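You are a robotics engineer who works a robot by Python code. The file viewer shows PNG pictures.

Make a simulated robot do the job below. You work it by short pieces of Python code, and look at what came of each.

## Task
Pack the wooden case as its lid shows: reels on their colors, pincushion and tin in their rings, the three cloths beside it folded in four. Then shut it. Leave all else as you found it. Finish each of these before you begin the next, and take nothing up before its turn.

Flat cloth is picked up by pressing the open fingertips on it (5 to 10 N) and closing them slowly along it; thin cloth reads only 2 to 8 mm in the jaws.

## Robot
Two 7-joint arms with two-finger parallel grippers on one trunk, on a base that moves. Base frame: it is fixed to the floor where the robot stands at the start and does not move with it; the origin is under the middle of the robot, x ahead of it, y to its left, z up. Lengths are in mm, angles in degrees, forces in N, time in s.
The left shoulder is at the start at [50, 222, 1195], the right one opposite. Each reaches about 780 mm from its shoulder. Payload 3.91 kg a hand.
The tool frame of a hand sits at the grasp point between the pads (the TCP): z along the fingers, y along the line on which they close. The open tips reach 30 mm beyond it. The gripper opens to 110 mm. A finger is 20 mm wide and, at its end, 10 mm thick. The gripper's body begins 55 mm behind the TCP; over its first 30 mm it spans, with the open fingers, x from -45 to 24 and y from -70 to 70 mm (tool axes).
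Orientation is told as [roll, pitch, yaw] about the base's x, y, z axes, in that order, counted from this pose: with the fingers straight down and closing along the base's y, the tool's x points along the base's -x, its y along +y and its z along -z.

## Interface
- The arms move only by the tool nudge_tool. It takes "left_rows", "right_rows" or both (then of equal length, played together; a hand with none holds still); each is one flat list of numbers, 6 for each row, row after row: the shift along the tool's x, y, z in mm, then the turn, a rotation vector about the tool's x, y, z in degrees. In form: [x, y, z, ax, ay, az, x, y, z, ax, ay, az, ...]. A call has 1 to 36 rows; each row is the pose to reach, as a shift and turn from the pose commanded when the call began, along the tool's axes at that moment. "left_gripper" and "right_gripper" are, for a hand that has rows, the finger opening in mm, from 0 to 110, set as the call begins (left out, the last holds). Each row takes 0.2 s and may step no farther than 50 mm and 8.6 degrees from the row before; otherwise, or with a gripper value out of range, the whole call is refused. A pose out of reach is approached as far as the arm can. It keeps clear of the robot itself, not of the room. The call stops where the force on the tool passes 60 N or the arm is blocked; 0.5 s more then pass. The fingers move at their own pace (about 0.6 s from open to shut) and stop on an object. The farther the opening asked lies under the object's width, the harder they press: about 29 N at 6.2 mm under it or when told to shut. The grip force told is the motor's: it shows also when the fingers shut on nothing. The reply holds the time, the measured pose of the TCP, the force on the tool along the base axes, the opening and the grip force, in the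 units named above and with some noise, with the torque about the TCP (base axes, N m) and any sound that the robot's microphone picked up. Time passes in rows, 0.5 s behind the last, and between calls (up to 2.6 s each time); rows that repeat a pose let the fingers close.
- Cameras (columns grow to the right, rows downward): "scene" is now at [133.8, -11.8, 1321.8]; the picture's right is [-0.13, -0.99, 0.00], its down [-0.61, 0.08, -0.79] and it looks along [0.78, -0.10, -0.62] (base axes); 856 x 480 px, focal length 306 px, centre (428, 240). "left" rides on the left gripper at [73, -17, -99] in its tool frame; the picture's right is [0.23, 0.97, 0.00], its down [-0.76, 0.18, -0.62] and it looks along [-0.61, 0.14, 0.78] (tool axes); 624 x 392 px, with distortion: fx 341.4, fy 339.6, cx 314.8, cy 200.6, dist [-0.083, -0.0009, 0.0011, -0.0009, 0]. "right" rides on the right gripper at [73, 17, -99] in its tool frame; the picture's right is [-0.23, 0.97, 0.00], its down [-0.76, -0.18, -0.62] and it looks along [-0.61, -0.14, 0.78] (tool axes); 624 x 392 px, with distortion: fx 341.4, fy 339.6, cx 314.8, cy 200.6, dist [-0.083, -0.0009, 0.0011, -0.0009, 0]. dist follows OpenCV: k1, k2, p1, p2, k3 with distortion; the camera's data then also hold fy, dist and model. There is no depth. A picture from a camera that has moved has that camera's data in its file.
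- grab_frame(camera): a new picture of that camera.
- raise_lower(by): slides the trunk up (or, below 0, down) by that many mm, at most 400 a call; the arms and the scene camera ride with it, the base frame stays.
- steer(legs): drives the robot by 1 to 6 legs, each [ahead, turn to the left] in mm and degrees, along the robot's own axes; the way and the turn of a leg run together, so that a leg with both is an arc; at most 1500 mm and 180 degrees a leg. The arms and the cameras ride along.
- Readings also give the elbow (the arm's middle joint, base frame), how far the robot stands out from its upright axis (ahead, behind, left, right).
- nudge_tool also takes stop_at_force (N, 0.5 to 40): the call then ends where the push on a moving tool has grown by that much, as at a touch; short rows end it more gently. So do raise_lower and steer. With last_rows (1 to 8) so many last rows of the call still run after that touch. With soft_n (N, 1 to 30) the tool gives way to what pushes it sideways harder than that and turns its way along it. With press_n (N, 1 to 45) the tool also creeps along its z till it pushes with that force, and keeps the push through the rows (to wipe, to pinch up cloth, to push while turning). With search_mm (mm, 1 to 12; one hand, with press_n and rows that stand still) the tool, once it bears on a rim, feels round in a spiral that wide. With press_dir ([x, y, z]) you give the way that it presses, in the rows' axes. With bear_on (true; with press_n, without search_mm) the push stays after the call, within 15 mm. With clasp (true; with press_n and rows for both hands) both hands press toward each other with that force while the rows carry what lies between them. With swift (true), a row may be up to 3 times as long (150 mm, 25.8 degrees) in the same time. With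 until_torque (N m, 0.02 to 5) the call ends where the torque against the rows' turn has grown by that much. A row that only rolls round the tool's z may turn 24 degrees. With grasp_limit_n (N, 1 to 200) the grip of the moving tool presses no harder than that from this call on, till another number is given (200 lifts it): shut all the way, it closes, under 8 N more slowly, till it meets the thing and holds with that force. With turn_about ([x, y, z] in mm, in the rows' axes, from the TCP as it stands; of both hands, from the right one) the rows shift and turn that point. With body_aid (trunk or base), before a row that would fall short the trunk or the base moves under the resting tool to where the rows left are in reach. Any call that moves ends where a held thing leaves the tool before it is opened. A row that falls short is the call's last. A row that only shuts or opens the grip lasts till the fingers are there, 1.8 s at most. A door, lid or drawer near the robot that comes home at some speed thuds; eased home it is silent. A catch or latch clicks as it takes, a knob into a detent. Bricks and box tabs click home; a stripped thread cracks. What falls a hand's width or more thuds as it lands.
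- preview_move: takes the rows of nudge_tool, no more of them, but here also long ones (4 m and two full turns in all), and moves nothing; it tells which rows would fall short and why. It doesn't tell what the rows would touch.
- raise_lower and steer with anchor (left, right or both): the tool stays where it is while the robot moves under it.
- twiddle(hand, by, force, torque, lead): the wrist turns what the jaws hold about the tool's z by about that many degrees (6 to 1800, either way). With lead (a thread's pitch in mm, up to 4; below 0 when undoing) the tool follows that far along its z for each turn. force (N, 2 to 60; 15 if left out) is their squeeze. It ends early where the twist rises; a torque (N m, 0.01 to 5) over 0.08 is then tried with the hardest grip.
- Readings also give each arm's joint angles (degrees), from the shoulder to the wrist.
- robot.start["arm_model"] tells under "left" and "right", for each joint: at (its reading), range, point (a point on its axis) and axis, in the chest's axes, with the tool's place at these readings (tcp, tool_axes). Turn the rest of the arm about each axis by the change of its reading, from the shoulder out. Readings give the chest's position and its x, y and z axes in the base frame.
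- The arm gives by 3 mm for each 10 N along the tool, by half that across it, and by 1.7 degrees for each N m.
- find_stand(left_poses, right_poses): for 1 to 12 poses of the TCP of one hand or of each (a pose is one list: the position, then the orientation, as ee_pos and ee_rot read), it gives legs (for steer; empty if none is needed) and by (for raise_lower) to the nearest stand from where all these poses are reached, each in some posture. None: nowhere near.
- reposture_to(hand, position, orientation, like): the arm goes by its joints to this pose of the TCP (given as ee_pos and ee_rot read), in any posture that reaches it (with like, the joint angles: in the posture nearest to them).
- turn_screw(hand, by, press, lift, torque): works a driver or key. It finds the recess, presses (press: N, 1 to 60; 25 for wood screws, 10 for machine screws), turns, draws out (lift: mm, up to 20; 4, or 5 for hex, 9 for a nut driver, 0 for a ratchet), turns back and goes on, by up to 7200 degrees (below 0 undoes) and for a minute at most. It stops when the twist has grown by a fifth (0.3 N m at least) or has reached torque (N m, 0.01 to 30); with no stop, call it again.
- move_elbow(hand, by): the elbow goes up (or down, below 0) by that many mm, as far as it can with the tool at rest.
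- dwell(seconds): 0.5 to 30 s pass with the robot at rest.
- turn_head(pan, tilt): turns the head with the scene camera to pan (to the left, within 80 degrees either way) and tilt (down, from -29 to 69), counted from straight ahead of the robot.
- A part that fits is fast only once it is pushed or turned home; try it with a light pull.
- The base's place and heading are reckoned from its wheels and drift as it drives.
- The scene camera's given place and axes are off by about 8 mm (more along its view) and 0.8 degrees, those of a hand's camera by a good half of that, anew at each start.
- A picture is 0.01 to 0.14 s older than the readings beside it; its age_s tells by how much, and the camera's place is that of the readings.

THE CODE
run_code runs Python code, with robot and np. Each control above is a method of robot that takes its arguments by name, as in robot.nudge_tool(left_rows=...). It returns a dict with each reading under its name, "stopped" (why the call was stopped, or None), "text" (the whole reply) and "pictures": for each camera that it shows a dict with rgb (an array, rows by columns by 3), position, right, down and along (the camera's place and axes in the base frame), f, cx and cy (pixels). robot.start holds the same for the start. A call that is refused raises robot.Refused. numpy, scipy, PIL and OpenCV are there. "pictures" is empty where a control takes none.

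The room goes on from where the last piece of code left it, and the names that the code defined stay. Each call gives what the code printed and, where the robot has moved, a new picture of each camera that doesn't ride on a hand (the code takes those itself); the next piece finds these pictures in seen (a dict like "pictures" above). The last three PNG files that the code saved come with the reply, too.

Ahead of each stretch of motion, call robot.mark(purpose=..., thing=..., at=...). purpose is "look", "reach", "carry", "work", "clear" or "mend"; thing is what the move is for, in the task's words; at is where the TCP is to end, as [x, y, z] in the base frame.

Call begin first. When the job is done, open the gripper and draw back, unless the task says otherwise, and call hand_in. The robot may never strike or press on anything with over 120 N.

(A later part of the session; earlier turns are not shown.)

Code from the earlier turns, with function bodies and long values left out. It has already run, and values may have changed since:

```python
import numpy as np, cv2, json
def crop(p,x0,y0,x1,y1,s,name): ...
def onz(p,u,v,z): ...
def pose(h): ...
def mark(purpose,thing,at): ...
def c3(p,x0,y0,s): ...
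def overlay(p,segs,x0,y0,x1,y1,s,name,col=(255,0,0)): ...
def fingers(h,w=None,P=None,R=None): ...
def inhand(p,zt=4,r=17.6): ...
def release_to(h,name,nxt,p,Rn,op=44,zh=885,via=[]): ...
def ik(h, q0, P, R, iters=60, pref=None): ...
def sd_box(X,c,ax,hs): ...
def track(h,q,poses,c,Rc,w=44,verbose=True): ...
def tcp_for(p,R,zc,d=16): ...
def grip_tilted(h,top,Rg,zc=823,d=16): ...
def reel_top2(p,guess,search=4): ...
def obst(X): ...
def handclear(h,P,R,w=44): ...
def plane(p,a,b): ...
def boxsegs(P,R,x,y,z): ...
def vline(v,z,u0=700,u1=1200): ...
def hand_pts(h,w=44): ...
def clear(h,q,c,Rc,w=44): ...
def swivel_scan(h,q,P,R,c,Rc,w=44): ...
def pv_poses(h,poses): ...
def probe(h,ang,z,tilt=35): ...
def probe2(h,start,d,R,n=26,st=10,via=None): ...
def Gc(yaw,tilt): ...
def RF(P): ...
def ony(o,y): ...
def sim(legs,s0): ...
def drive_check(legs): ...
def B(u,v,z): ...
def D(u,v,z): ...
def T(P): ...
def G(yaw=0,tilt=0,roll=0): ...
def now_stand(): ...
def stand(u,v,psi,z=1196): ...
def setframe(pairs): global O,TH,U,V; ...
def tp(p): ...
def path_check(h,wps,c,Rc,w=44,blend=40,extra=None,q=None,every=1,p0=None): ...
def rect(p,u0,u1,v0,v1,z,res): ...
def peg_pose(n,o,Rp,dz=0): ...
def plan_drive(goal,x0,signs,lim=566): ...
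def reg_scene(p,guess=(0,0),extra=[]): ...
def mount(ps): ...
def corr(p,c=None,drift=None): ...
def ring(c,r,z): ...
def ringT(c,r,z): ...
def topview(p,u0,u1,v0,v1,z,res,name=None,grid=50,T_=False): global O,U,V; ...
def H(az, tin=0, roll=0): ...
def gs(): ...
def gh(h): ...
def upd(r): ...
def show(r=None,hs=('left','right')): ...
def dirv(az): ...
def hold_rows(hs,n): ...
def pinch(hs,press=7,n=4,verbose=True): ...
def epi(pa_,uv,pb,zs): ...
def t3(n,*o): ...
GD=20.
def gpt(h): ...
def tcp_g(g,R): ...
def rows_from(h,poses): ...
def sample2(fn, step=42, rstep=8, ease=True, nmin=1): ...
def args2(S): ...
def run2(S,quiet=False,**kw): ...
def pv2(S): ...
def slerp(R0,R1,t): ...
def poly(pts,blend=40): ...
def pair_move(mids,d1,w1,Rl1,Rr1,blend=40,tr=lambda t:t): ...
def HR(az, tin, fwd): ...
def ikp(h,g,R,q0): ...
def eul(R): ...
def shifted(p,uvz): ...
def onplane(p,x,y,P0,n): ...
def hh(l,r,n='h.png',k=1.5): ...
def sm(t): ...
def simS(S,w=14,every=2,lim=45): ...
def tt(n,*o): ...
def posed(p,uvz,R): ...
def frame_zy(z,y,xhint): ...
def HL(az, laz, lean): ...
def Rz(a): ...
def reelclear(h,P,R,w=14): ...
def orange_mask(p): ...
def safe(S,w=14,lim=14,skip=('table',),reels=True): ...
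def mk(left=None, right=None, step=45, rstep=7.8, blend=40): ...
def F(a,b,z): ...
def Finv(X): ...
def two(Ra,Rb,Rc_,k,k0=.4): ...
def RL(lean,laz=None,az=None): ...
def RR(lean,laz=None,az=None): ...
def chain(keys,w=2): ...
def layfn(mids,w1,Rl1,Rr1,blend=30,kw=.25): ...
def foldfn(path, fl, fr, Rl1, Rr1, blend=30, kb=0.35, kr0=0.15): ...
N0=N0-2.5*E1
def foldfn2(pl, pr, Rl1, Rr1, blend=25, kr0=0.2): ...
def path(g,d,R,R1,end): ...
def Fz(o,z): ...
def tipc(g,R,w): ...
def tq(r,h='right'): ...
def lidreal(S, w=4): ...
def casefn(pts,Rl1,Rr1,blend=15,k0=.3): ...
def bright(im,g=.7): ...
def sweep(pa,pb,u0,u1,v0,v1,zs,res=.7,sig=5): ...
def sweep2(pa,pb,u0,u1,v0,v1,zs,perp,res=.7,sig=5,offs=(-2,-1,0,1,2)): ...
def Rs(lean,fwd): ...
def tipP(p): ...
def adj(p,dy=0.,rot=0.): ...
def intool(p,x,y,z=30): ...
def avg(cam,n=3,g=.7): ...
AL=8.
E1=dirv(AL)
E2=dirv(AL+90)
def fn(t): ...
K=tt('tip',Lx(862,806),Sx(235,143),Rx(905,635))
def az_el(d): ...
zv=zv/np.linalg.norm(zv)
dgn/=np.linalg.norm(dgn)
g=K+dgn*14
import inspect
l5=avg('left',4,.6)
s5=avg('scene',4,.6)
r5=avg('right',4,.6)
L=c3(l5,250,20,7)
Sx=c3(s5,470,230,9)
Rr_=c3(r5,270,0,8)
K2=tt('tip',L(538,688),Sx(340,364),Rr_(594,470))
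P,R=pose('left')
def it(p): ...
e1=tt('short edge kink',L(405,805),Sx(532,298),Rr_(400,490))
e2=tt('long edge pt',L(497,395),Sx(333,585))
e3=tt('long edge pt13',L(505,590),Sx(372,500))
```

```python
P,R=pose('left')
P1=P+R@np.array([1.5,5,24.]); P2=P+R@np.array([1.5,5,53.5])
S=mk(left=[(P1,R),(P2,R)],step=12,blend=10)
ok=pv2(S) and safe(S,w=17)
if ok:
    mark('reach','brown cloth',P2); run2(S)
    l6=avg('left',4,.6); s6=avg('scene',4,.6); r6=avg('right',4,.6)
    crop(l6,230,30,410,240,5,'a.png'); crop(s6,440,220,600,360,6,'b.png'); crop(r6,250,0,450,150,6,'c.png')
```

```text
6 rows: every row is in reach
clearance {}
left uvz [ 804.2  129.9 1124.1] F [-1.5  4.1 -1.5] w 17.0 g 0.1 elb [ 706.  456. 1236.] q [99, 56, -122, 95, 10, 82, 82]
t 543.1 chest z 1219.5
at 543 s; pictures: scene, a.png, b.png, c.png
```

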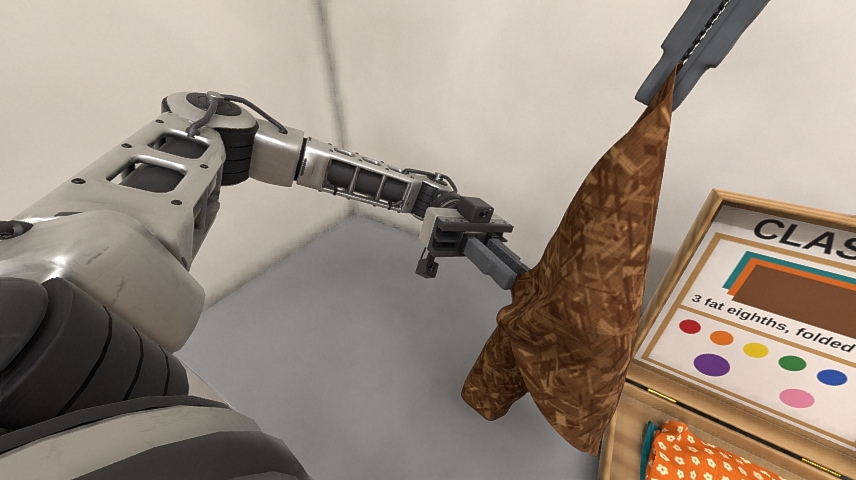

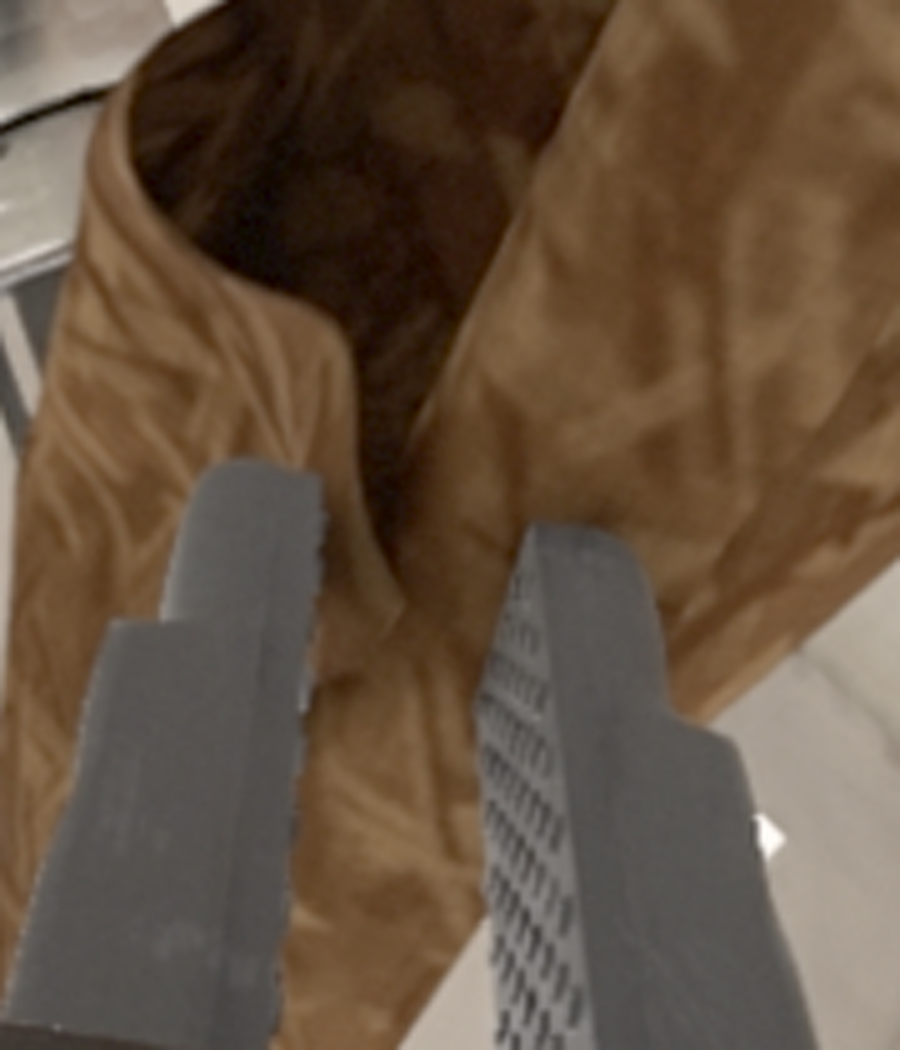

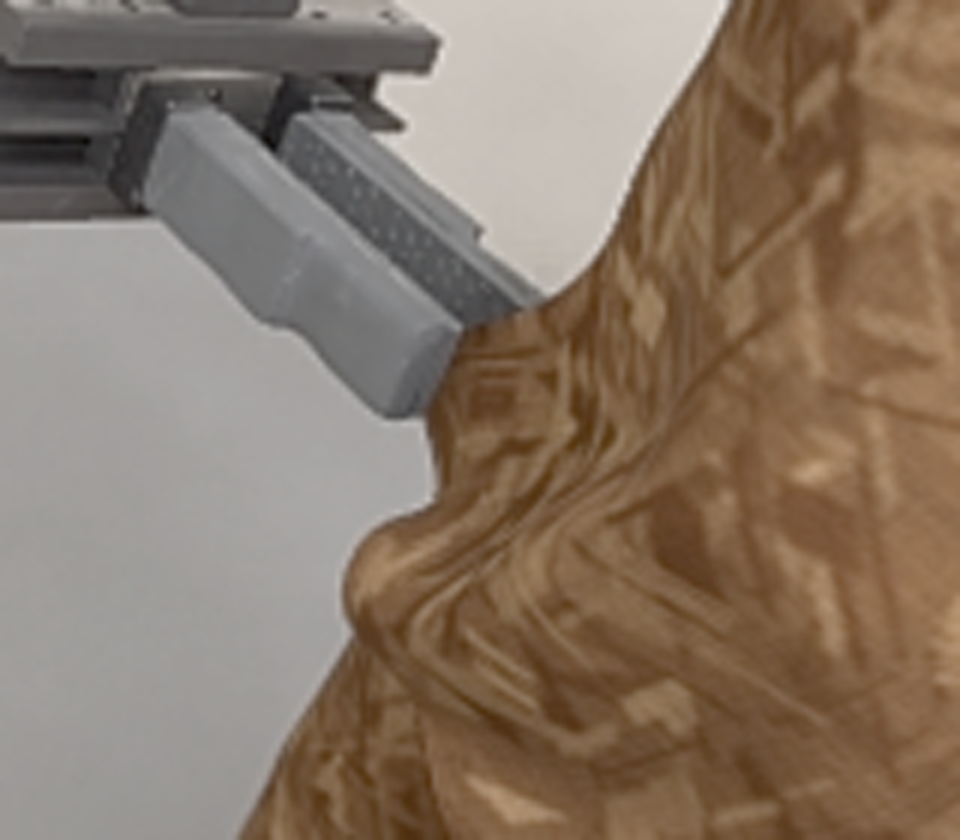

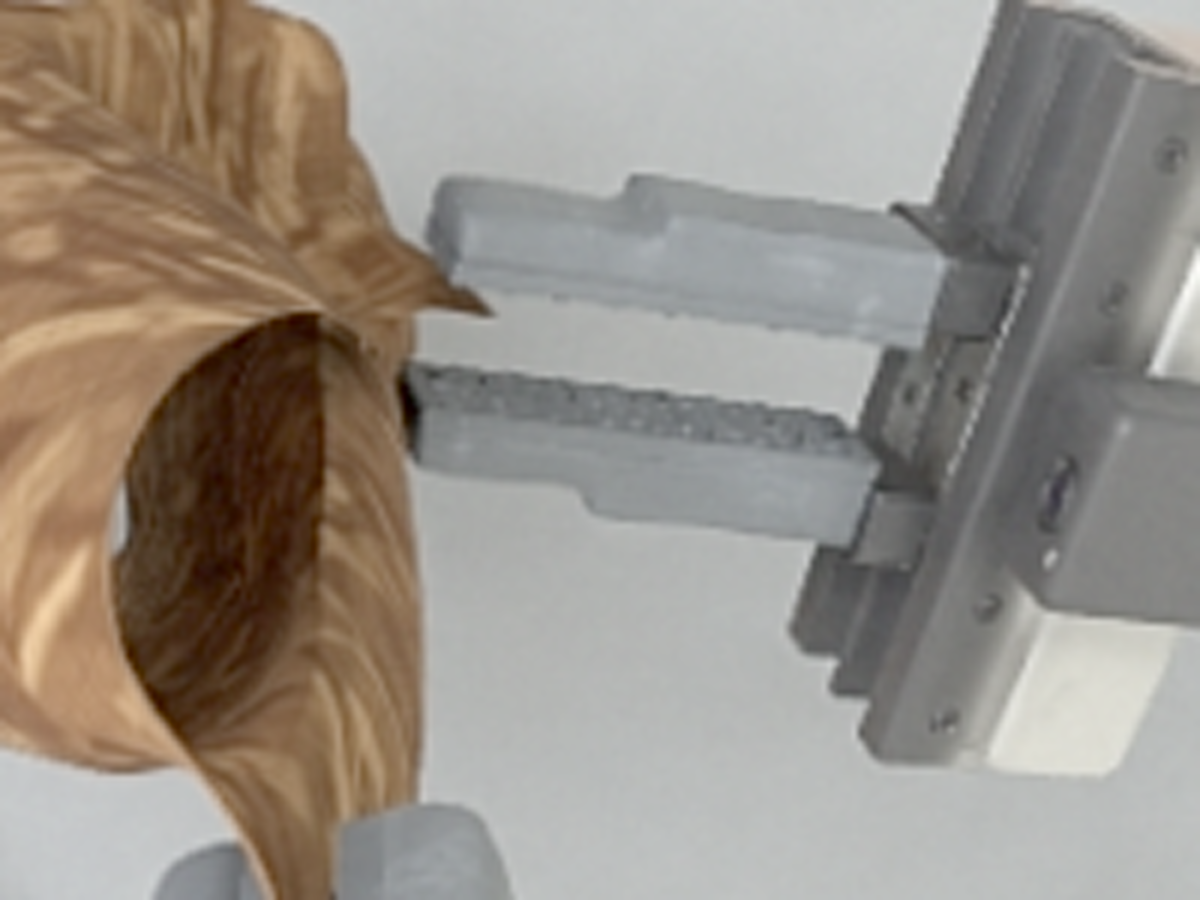

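```python
L=c3(l6,230,30,5); Sx=c3(s6,440,220,6); Rr_=c3(r6,250,0,6)
P,R=pose('left')
K3=tt('tip',L(404,608),Rr_(494,316)); print(it(K3))
e2=tt('long edge pt',L(345,335),Sx(432,510)); print(it(e2))
e1=tt('short',Sx(560,298),Rr_(330,315)); print(it(e1))
print(T(pose('right')[0]), gpt('right'))
```

```text
tip [ 792.3  116.2 1120.3] [0.5, 0.5]
[ 5.2 -1.  17.8]
long edge pt [ 769.1  104.1 1110.7] [1.2, 1.2]
[ 19.2 -10.   40.1]
short [ 777.5   91.8 1156. ] [2.6, 2.6]
[-27.8 -10.3  48. ]
[ 801.5   44.3 1333.2] [ 799.5   49.7 1314. ]
at 543 s; pictures: none, as the robot has not moved
```

```python
P,R=pose('left')
mark('reach','brown cloth',P+R@np.array([2,-1,4.]))
rows=[1,-.5,2.5,0,0,0]+[2,-1,4,0,0,0]*6
r=upd(robot.nudge_tool(left_rows=rows,left_gripper=0,grasp_limit_n=15)); show(r)
l7=avg('left',4,.6); s7=avg('scene',4,.6); r7=avg('right',4,.6)
crop(l7,230,30,410,240,5,'a.png'); crop(s7,440,220,600,360,6,'b.png'); crop(r7,250,0,450,150,6,'c.png')
```

```text
left uvz [ 801.3  127.5 1122.6] F [-3.2  3.3 -1.2] w 1.6 g 15.2 elb [ 705.  456. 1235.] q [98, 57, -122, 96, 10, 81, 81]
right uvz [ 801.6   44.3 1333.2] F [ 0.2 -0.6 -0.6] w 1.6 g 14.6 elb [ 673. -228. 1404.] q [128, 4, -87, 64, -44, 100, -105]
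t 544.8 chest z 1219.5
at 545 s; pictures: scene, a.png, b.png, c.png
```

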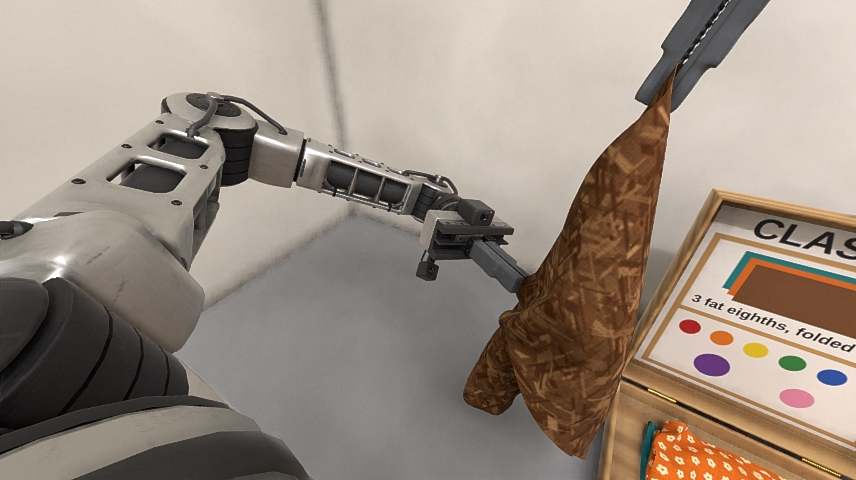

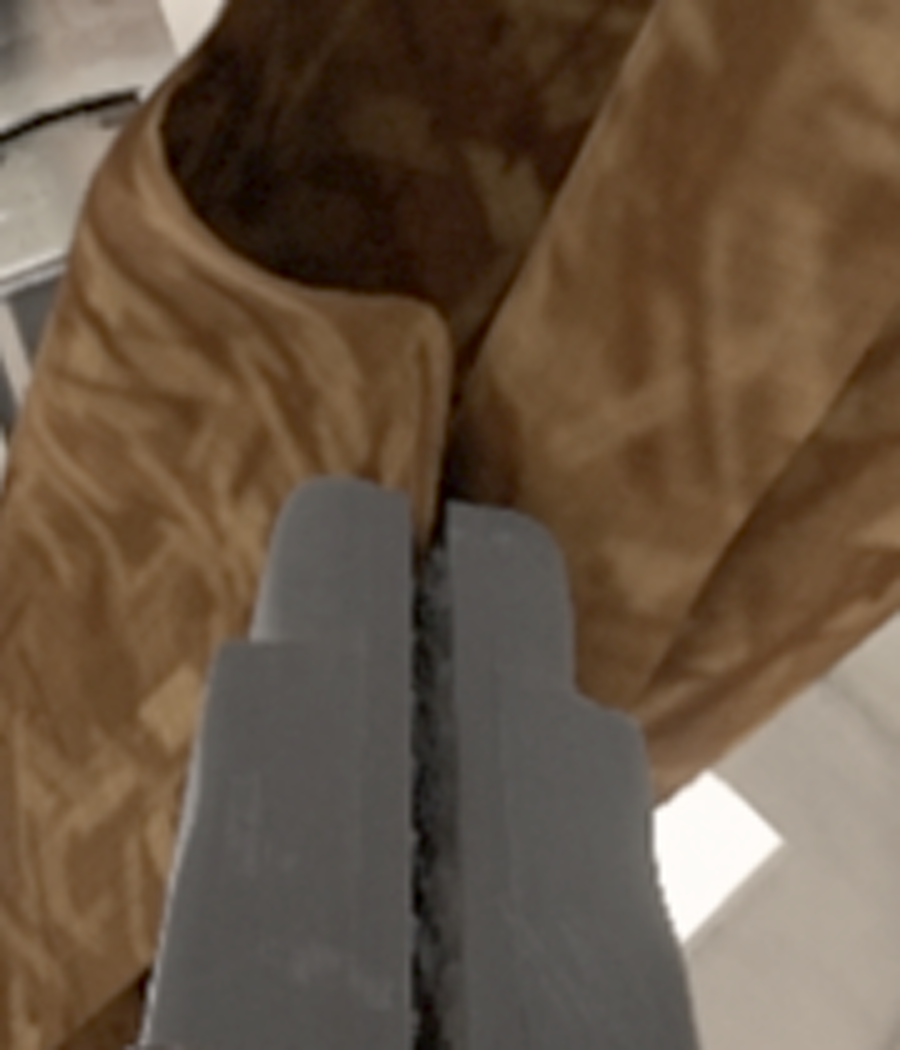

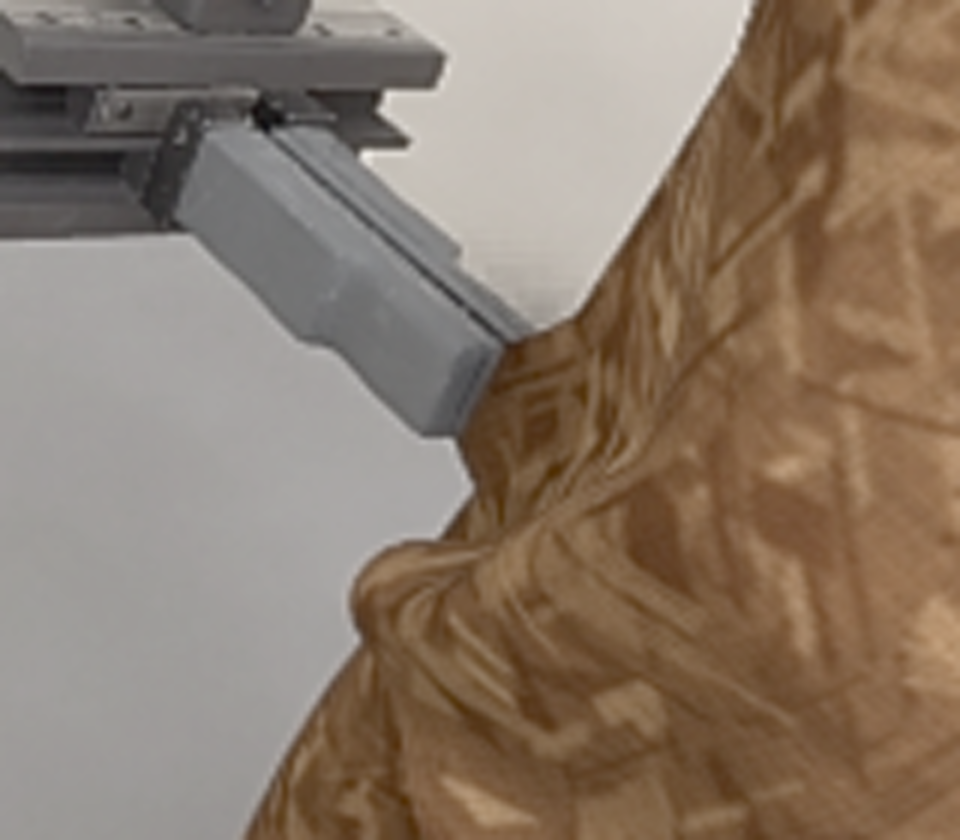

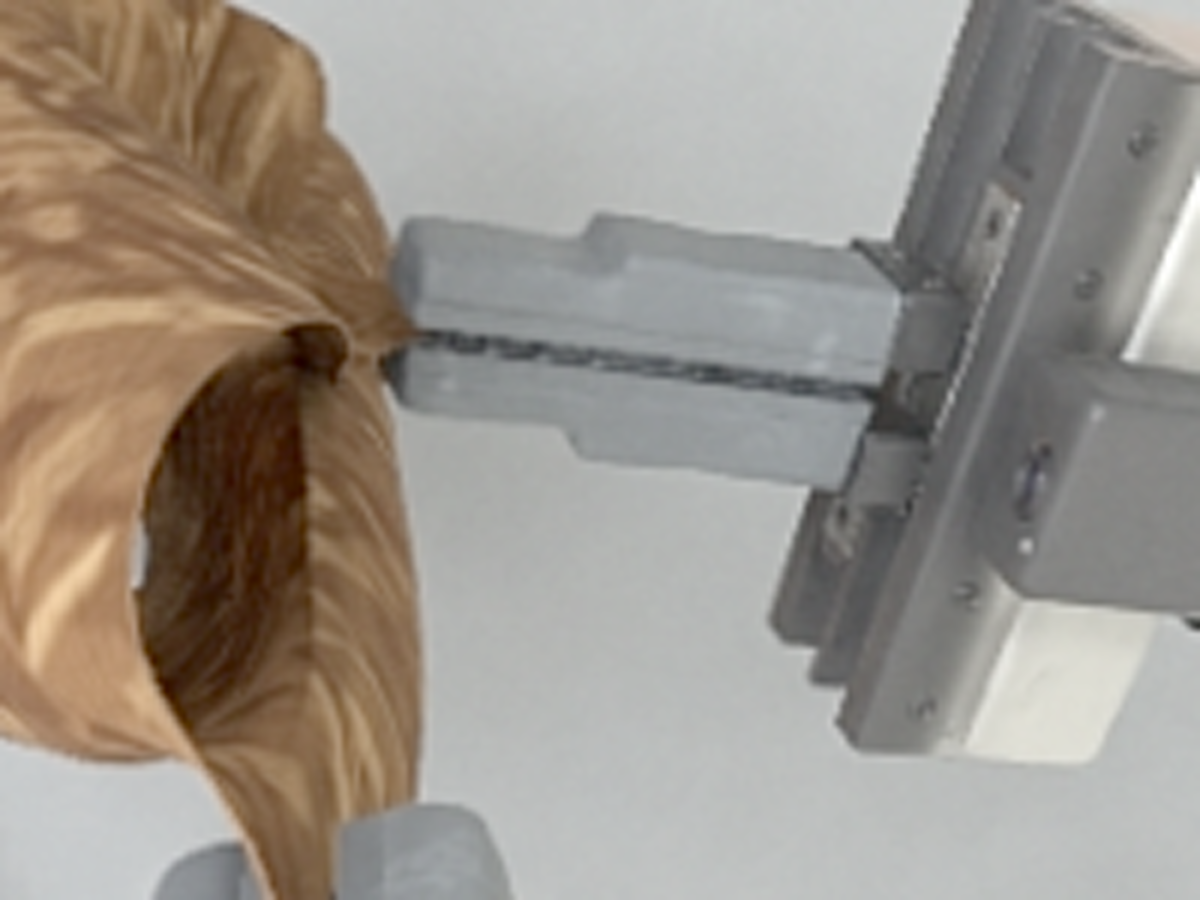

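```python
print(AL,E1,E2)
fn=pair_move([(790,100,1250),(755,120,1268)],E2,236,RL(36,-55),RR(30,70),blend=30)
S=sample2(fn,step=26) if 'step' in inspect.signature(sample2).parameters else None
print(pv2(S), safe(S))
```

```text
8.0 [1.  0.1 0. ] [-0.1  1.   0. ]
12 rows: every row is in reach
clearance {}
True True
at 546 s; pictures: scene
```

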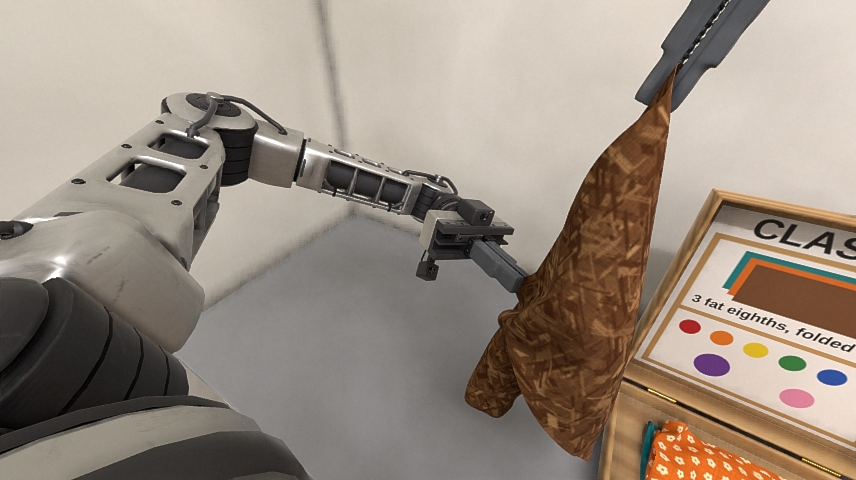

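```python
fn=pair_move([(790,100,1250),(755,120,1268)],E2,240,RL(40,-70),RR(24,80),blend=30)
S=sample2(fn,step=24,rstep=6)
simS(S,4,3)
if pv2(S) and safe(S):
    mark('work','brown cloth',S['left'][-1][0]); run2(S)
    print(gpt('left'),gpt('right'))
    l8=avg('left',3,.6); s8=avg('scene',3,.7); r8=avg('right',3,.6)
    hh(l8,r8,'a.png'); crop(s8,0,0,856,480,1.5,'b.png')
```

```text
left 0 [800, 136, 1128] [101, 59, -123, 98, 8, 79, 83] 0.0 {}
left 3 [789, 178, 1162] [119, 75, -126, 109, -8, 71, 100] 0.0 {}
left 6 [772, 214, 1204] [136, 87, -122, 117, -27, 73, 124] 0.0 {}
left 9 [750, 240, 1248] [147, 91, -112, 122, -41, 82, 145] 0.0 {}
left 12 [734, 251, 1283] [154, 89, -104, 124, -46, 89, 156] 0.0 {}
right 0 [802, 40, 1335] [128, 5, -87, 64, -43, 99, -102] 0.0 {}
right 3 [803, 19, 1339] [130, 10, -89, 69, -41, 95, -86] 0.0 {}
right 6 [796, 3, 1330] [132, 17, -93, 78, -39, 88, -69] 0.0 {}
right 9 [782, -7, 1307] [135, 23, -97, 90, -39, 79, -50] 0.0 {}
right 12 [770, -7, 1286] [137, 25, -101, 98, -40, 72, -35] 0.0 {}
13 rows: every row is in reach
clearance {}
left uvz [ 734.9  252.  1282.5] F [ 0.3  1.8 -0.2] w 1.6 g 14.4 elb [ 552.  535. 1239.] q [145, 89, -96, 124, -46, 89, 156]
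right uvz [ 770.4   -6.7 1286. ] F [-0.1  1.3 -0.3] w 1.6 g 14.7 elb [ 614. -332. 1422.] q [138, 26, -101, 98, -39, 71, -36]
t 548.9 chest z 1219.3
[ 739.2  239.8 1267.3] [ 771.9    1.4 1267.8]
at 549 s; pictures: scene, a.png, b.png
```

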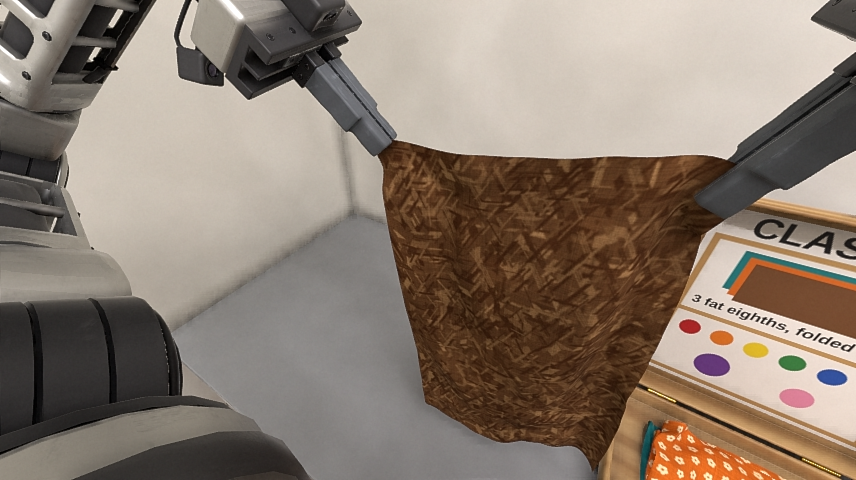

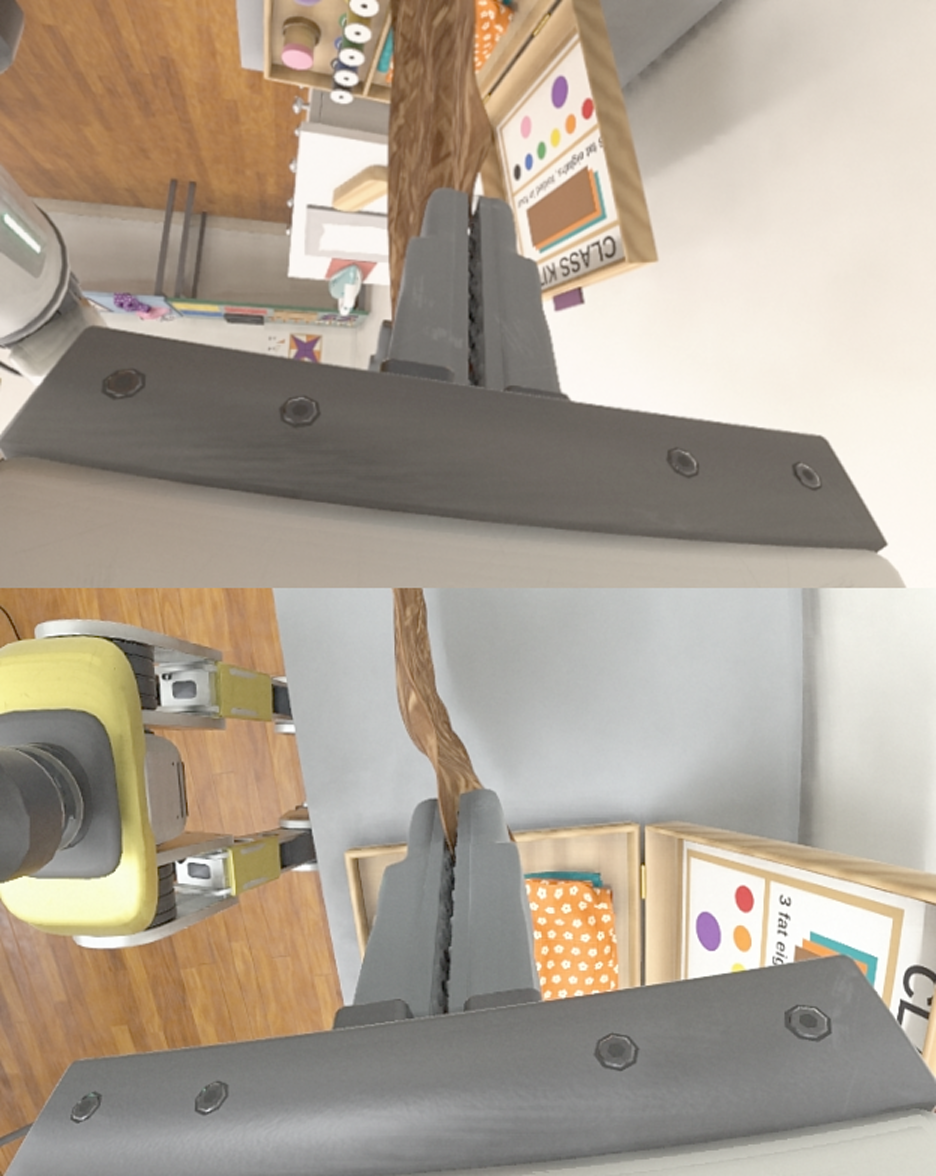

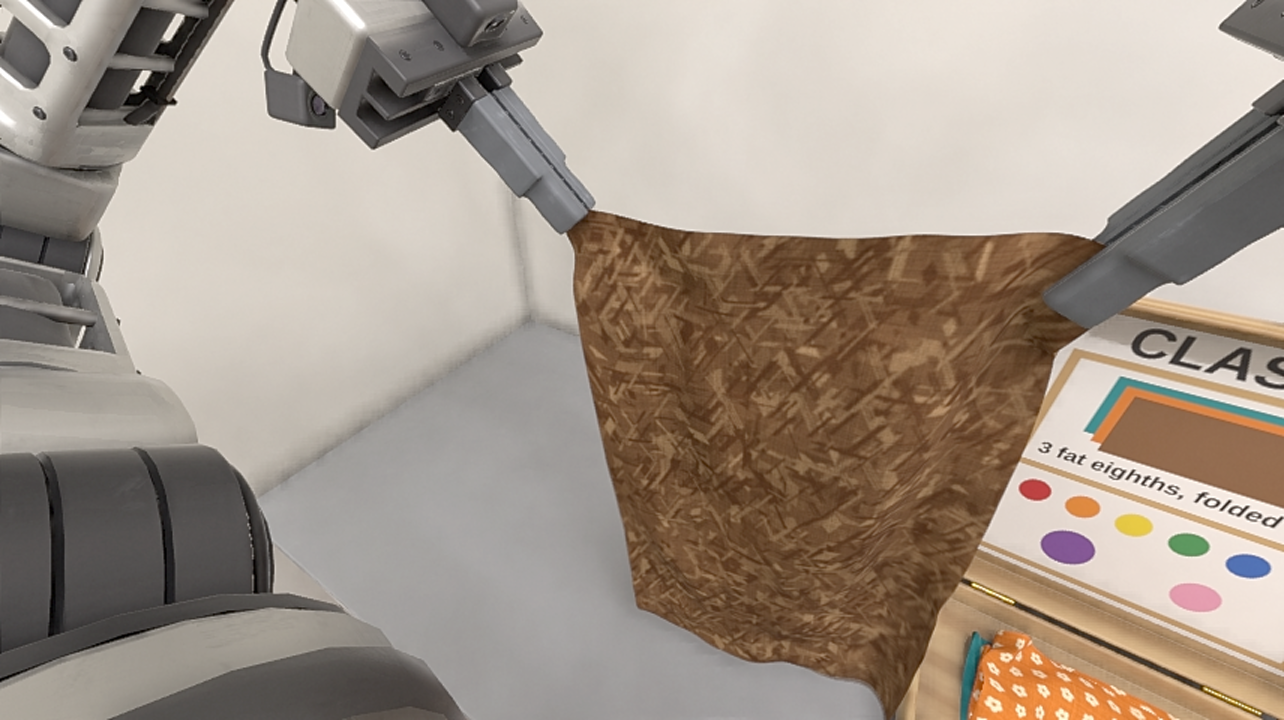

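```python
mark('look','brown cloth',pose('left')[0])
r=upd(robot.turn_head(pan=22,tilt=54))
s9=avg('scene',4,.65); r9=avg('right',3,.6); l9=avg('left',3,.6)
crop(s9,200,0,700,400,2.5,'a.png'); hh(l9,r9,'b.png')
```

```text
at 551 s; pictures: scene, a.png, b.png
```

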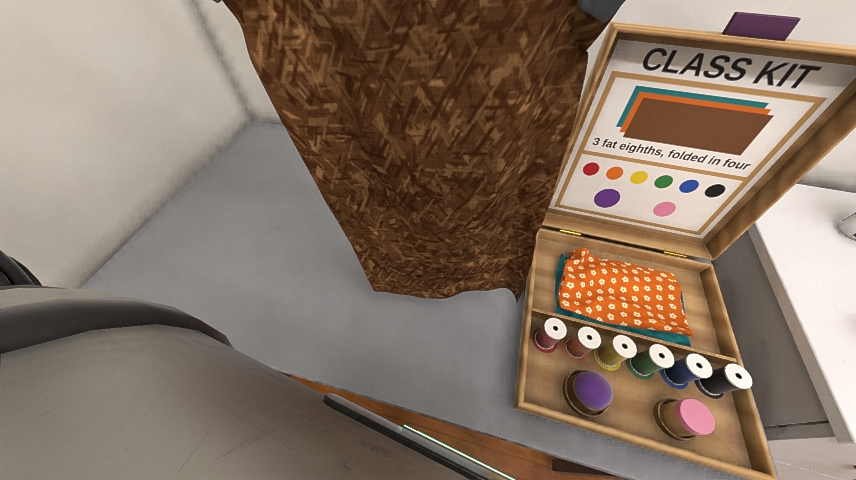

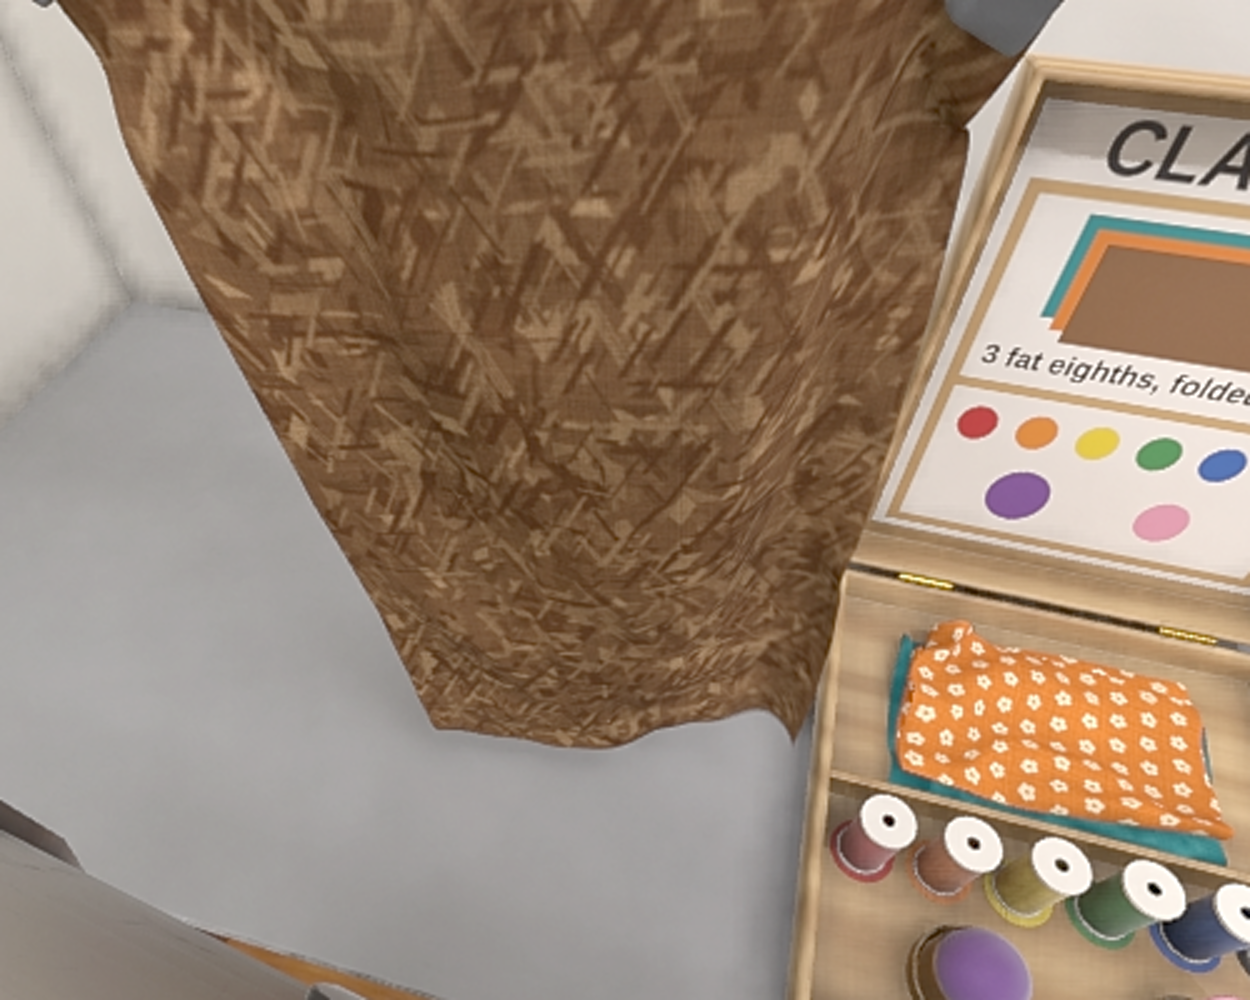

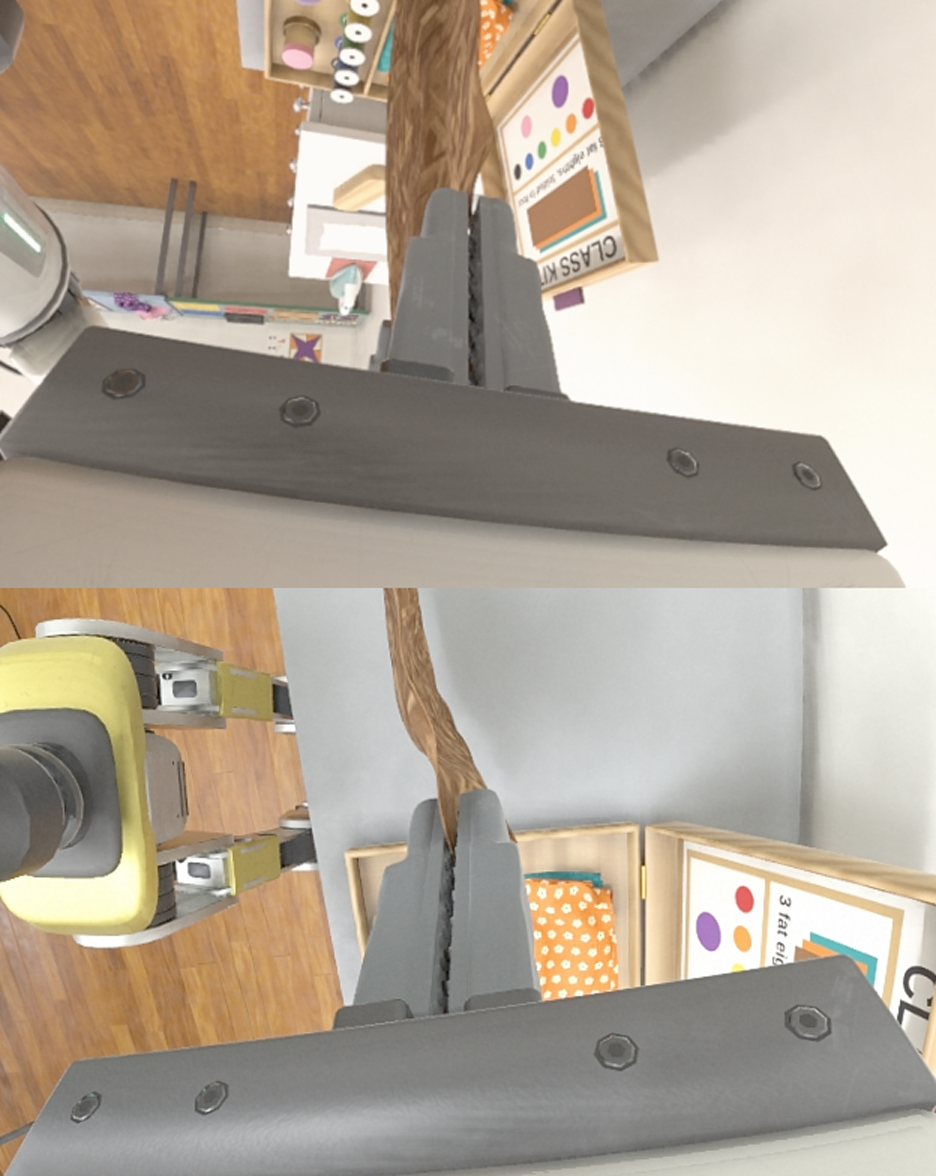

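```python
Sx=c3(s9,200,0,2.5)
for z in(810,820,835): print(z,T(onz(*Sx(435,728),z)).round(),T(onz(*Sx(795,742),z)).round(),T(onz(*Sx(600,747),z)).round())
def layfn2(mids,w1,dz,Rl1,Rr1,blend=30,kw=.25):
    gl,gr=gpt('left'),gpt('right'); m=poly([(gl+gr)/2]+[np.array(x,float) for x in mids],blend); v0=gl-gr
    Rl0,Rr0=pose('left')[1],pose('right')[1]; v1=E2*w1+np.array([0,0,dz])
    def fn(t):
        k=sm(t/kw); v=v0*(1-k)+v1*k; Rl=slerp(Rl0,Rl1,sm(t)); Rr=slerp(Rr0,Rr1,sm(t))
        return {'left':(tcp_g(m(t)+v/2,Rl),Rl),'right':(tcp_g(m(t)-v/2,Rr),Rr)}
    return fn
fn=layfn2([(688,116,1246),(704,118,1203),(804,132,1186),(958,154,1016)],252,12,RL(38,-52),RR(28,55))
S=sample2(fn,step=26)
simS(S,4,3); print(pv2(S),safe(S),lidreal(S))
```

```text
810 [751. 202. 810.] [810. -55. 810.] [768.  81. 810.]
820 [747. 199. 820.] [805. -54. 820.] [764.  80. 820.]
835 [740. 194. 835.] [797. -51. 835.] [757.  79. 835.]
left 0 [722, 251, 1279] [146, 91, -95, 126, -45, 90, 157] 0.0 {}
left 3 [674, 253, 1246] [149, 101, -92, 137, -43, 93, 161] 0.0 {}
left 6 [734, 262, 1215] [142, 100, -101, 134, -55, 86, 151] 0.0 {}
left 9 [799, 270, 1187] [137, 95, -108, 126, -64, 77, 142] 0.0 {}
left 12 [848, 277, 1132] [130, 91, -116, 122, -72, 65, 136] 0.0 {}
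left 15 [897, 283, 1078] [123, 84, -123, 113, -74, 52, 129] 0.0 {}
left 18 [933, 288, 1038] [116, 77, -126, 105, -70, 43, 122] 0.0 {}
right 0 [758, -8, 1282] [139, 27, -101, 102, -39, 70, -34] 0.0 {}
right 3 [711, -15, 1238] [141, 32, -103, 118, -43, 61, -27] 0.0 {}
right 6 [772, -7, 1206] [135, 27, -108, 111, -49, 57, -31] 0.0 {}
right 9 [837, 2, 1177] [128, 21, -111, 101, -54, 54, -36] 0.0 {}
right 12 [885, 9, 1122] [121, 16, -116, 94, -60, 47, -39] 0.0 {}
right 15 [934, 16, 1068] [112, 11, -118, 83, -63, 43, -44] 0.0 {}
right 18 [970, 22, 1028] [104, 6, -118, 71, -63, 43, -50] 0.0 {'lid': (31, 81)}
19 rows: every row is in reach
clearance {('right', 'lid'): (31, 18)}
True True {'left': 334.1, 'right': 31.4}
at 552 s; pictures: scene
```

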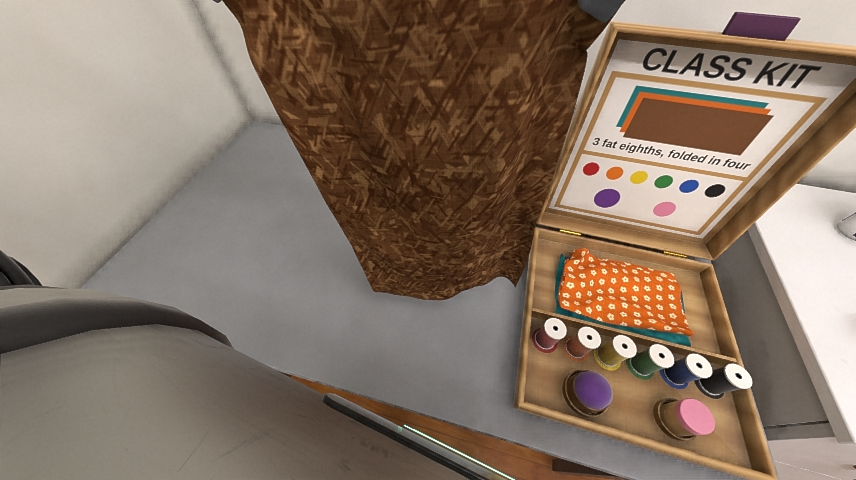

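```python
fn=layfn2([(686,118,1246),(702,120,1201),(802,134,1184),(956,156,1016)],252,15,RL(38,-52),RR(28,55))
S=sample2(fn,step=26)
if pv2(S) and safe(S) and min(lidreal(S).values())>20:
    mark('work','brown cloth',S['left'][-1][0]); run2(S)
    print(gpt('left'),gpt('right'))
    s10=avg('scene',4,.65); r10=avg('right',3,.6); l10=avg('left',3,.6)
    crop(s10,280,90,600,370,4,'a.png'); hh(l10,r10,'b.png')
```

```text
19 rows: every row is in reach
clearance {('right', 'lid'): (33, 18)}
left uvz [ 930.6  291.9 1038.6] F [-0.1  2.6  0.1] w 1.6 g 14.8 elb [ 609.  518. 1242.] q [114, 78, -124, 105, -71, 44, 122]
right uvz [ 968.1   22.9 1025.4] F [ 0.6  1.1 -1. ] w 1.6 g 14.4 elb [ 728. -249. 1282.] q [104, 6, -118, 71, -63, 43, -50]
t 556.1 chest z 1220.0
[ 938.1  282.2 1022.8] [ 973.4   30.6 1007.7]
at 556 s; pictures: scene, a.png, b.png
```

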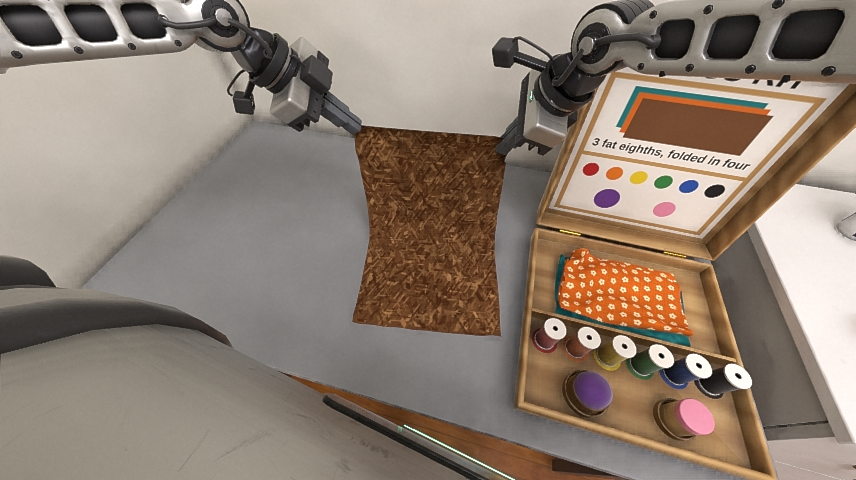

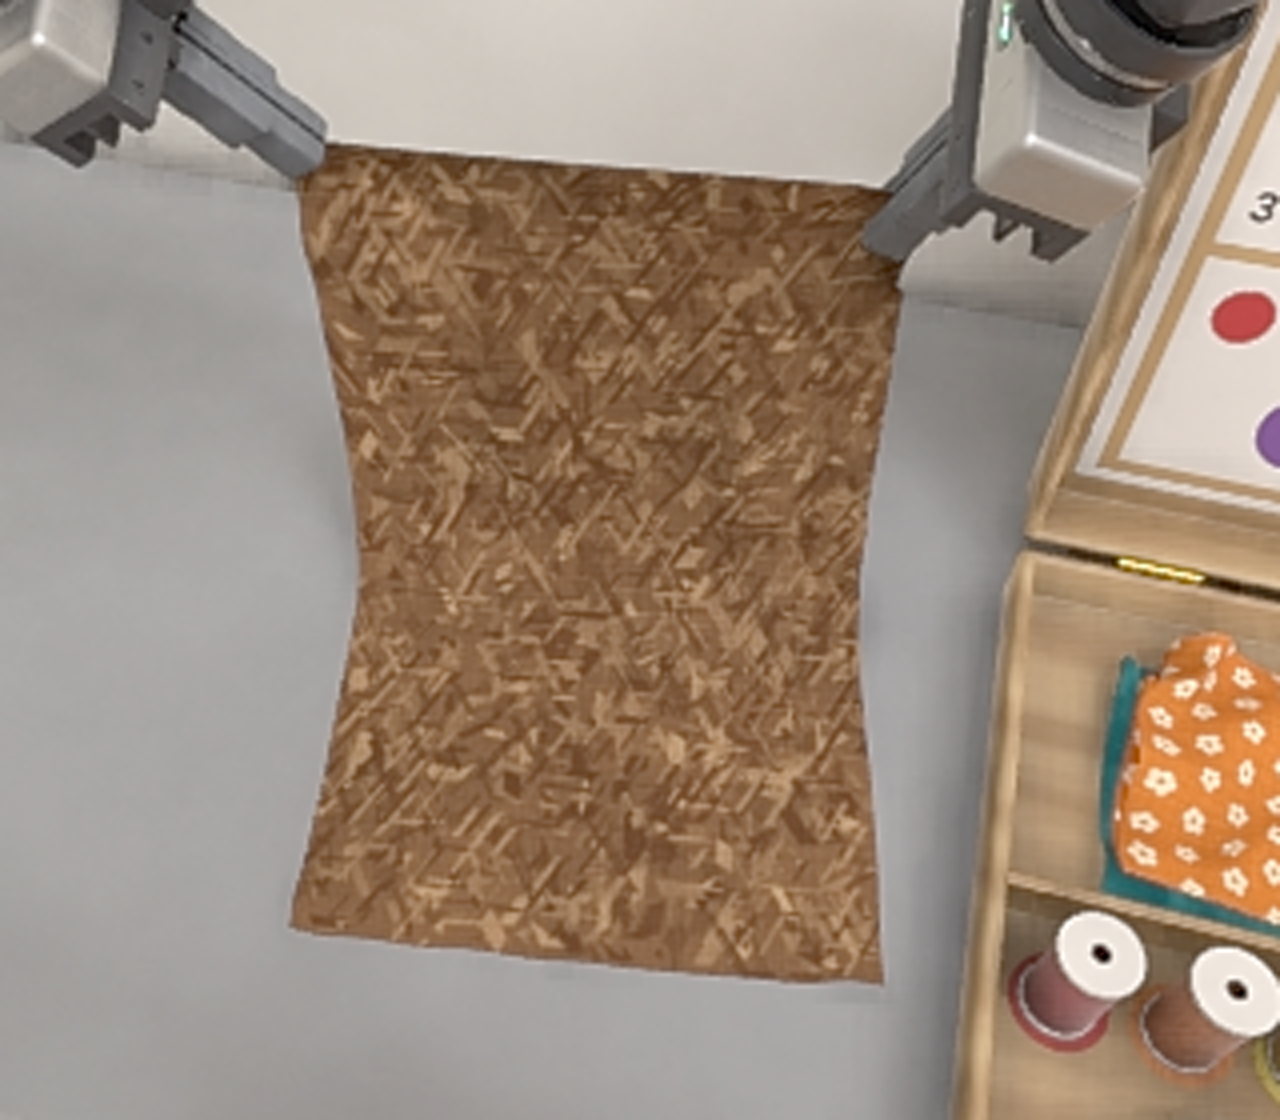

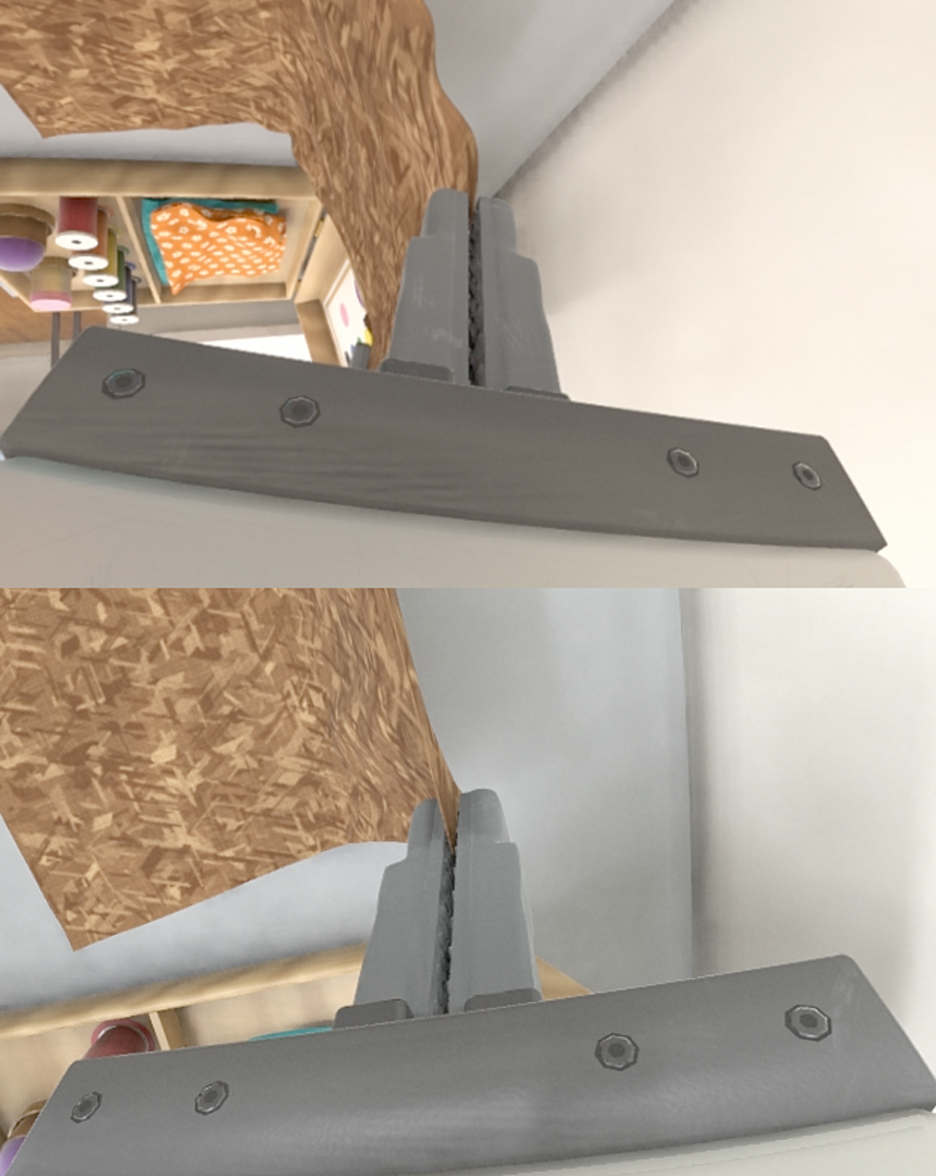

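```python
Sx=c3(s10,280,90,4)
NL=T(onz(*Sx(289,926),781)); NR=T(onz(*Sx(884,984),781)); print(NL,NR,np.linalg.norm(NL-NR))
print('R cam',T(onz(r10,49.5,241,781)),'L cam',T(onz(l10,29.5,91,781)))
tt('NR',Sx(884,984),(r10,49.5,241),(l10,29.5,91))
for n,p in dict(Ledge1=(322,780),Ledge2=(345,680),Redge1=(872,800),Redge2=(862,700),mid=(590,962)).items(): print(n,T(onz(*Sx(*p),781)).round(1))
d=NL-NR; print('AL',np.degrees(np.arctan2(-d[0],d[1])))
# raw scene too
sr=gs(); Sr=c3(sr,280,90,4); print('raw',T(onz(*Sr(289,926),781)),T(onz(*Sr(884,984),781)))
print(N0, Finv(gpt('left')),Finv(gpt('right')))
```

```text
[695.5 228.  781. ] [741.1 -39.  781. ] 270.8859254601561
R cam [738.6 -37.5 781. ] L cam [739.8 -38.6 781. ]
NR [740.  -37.8 782.2] [1.1, 0.9, 0.6]
Ledge1 [769.  242.4 781. ]
Ledge2 [826.3 253.4 781. ]
Redge1 [830.3 -21.5 781. ]
Redge2 [885.9  -8.8 781. ]
mid [715.9  90.4 781. ]
AL 9.681943250674136
raw [703.7 230.7 781. ] [745.7 -35.8 781. ]
[688.8 106.3   0. ] [ 271.4  139.5 1022.8] [ 271.3 -114.6 1007.7]
at 556 s; pictures: none, as the robot has not moved
```

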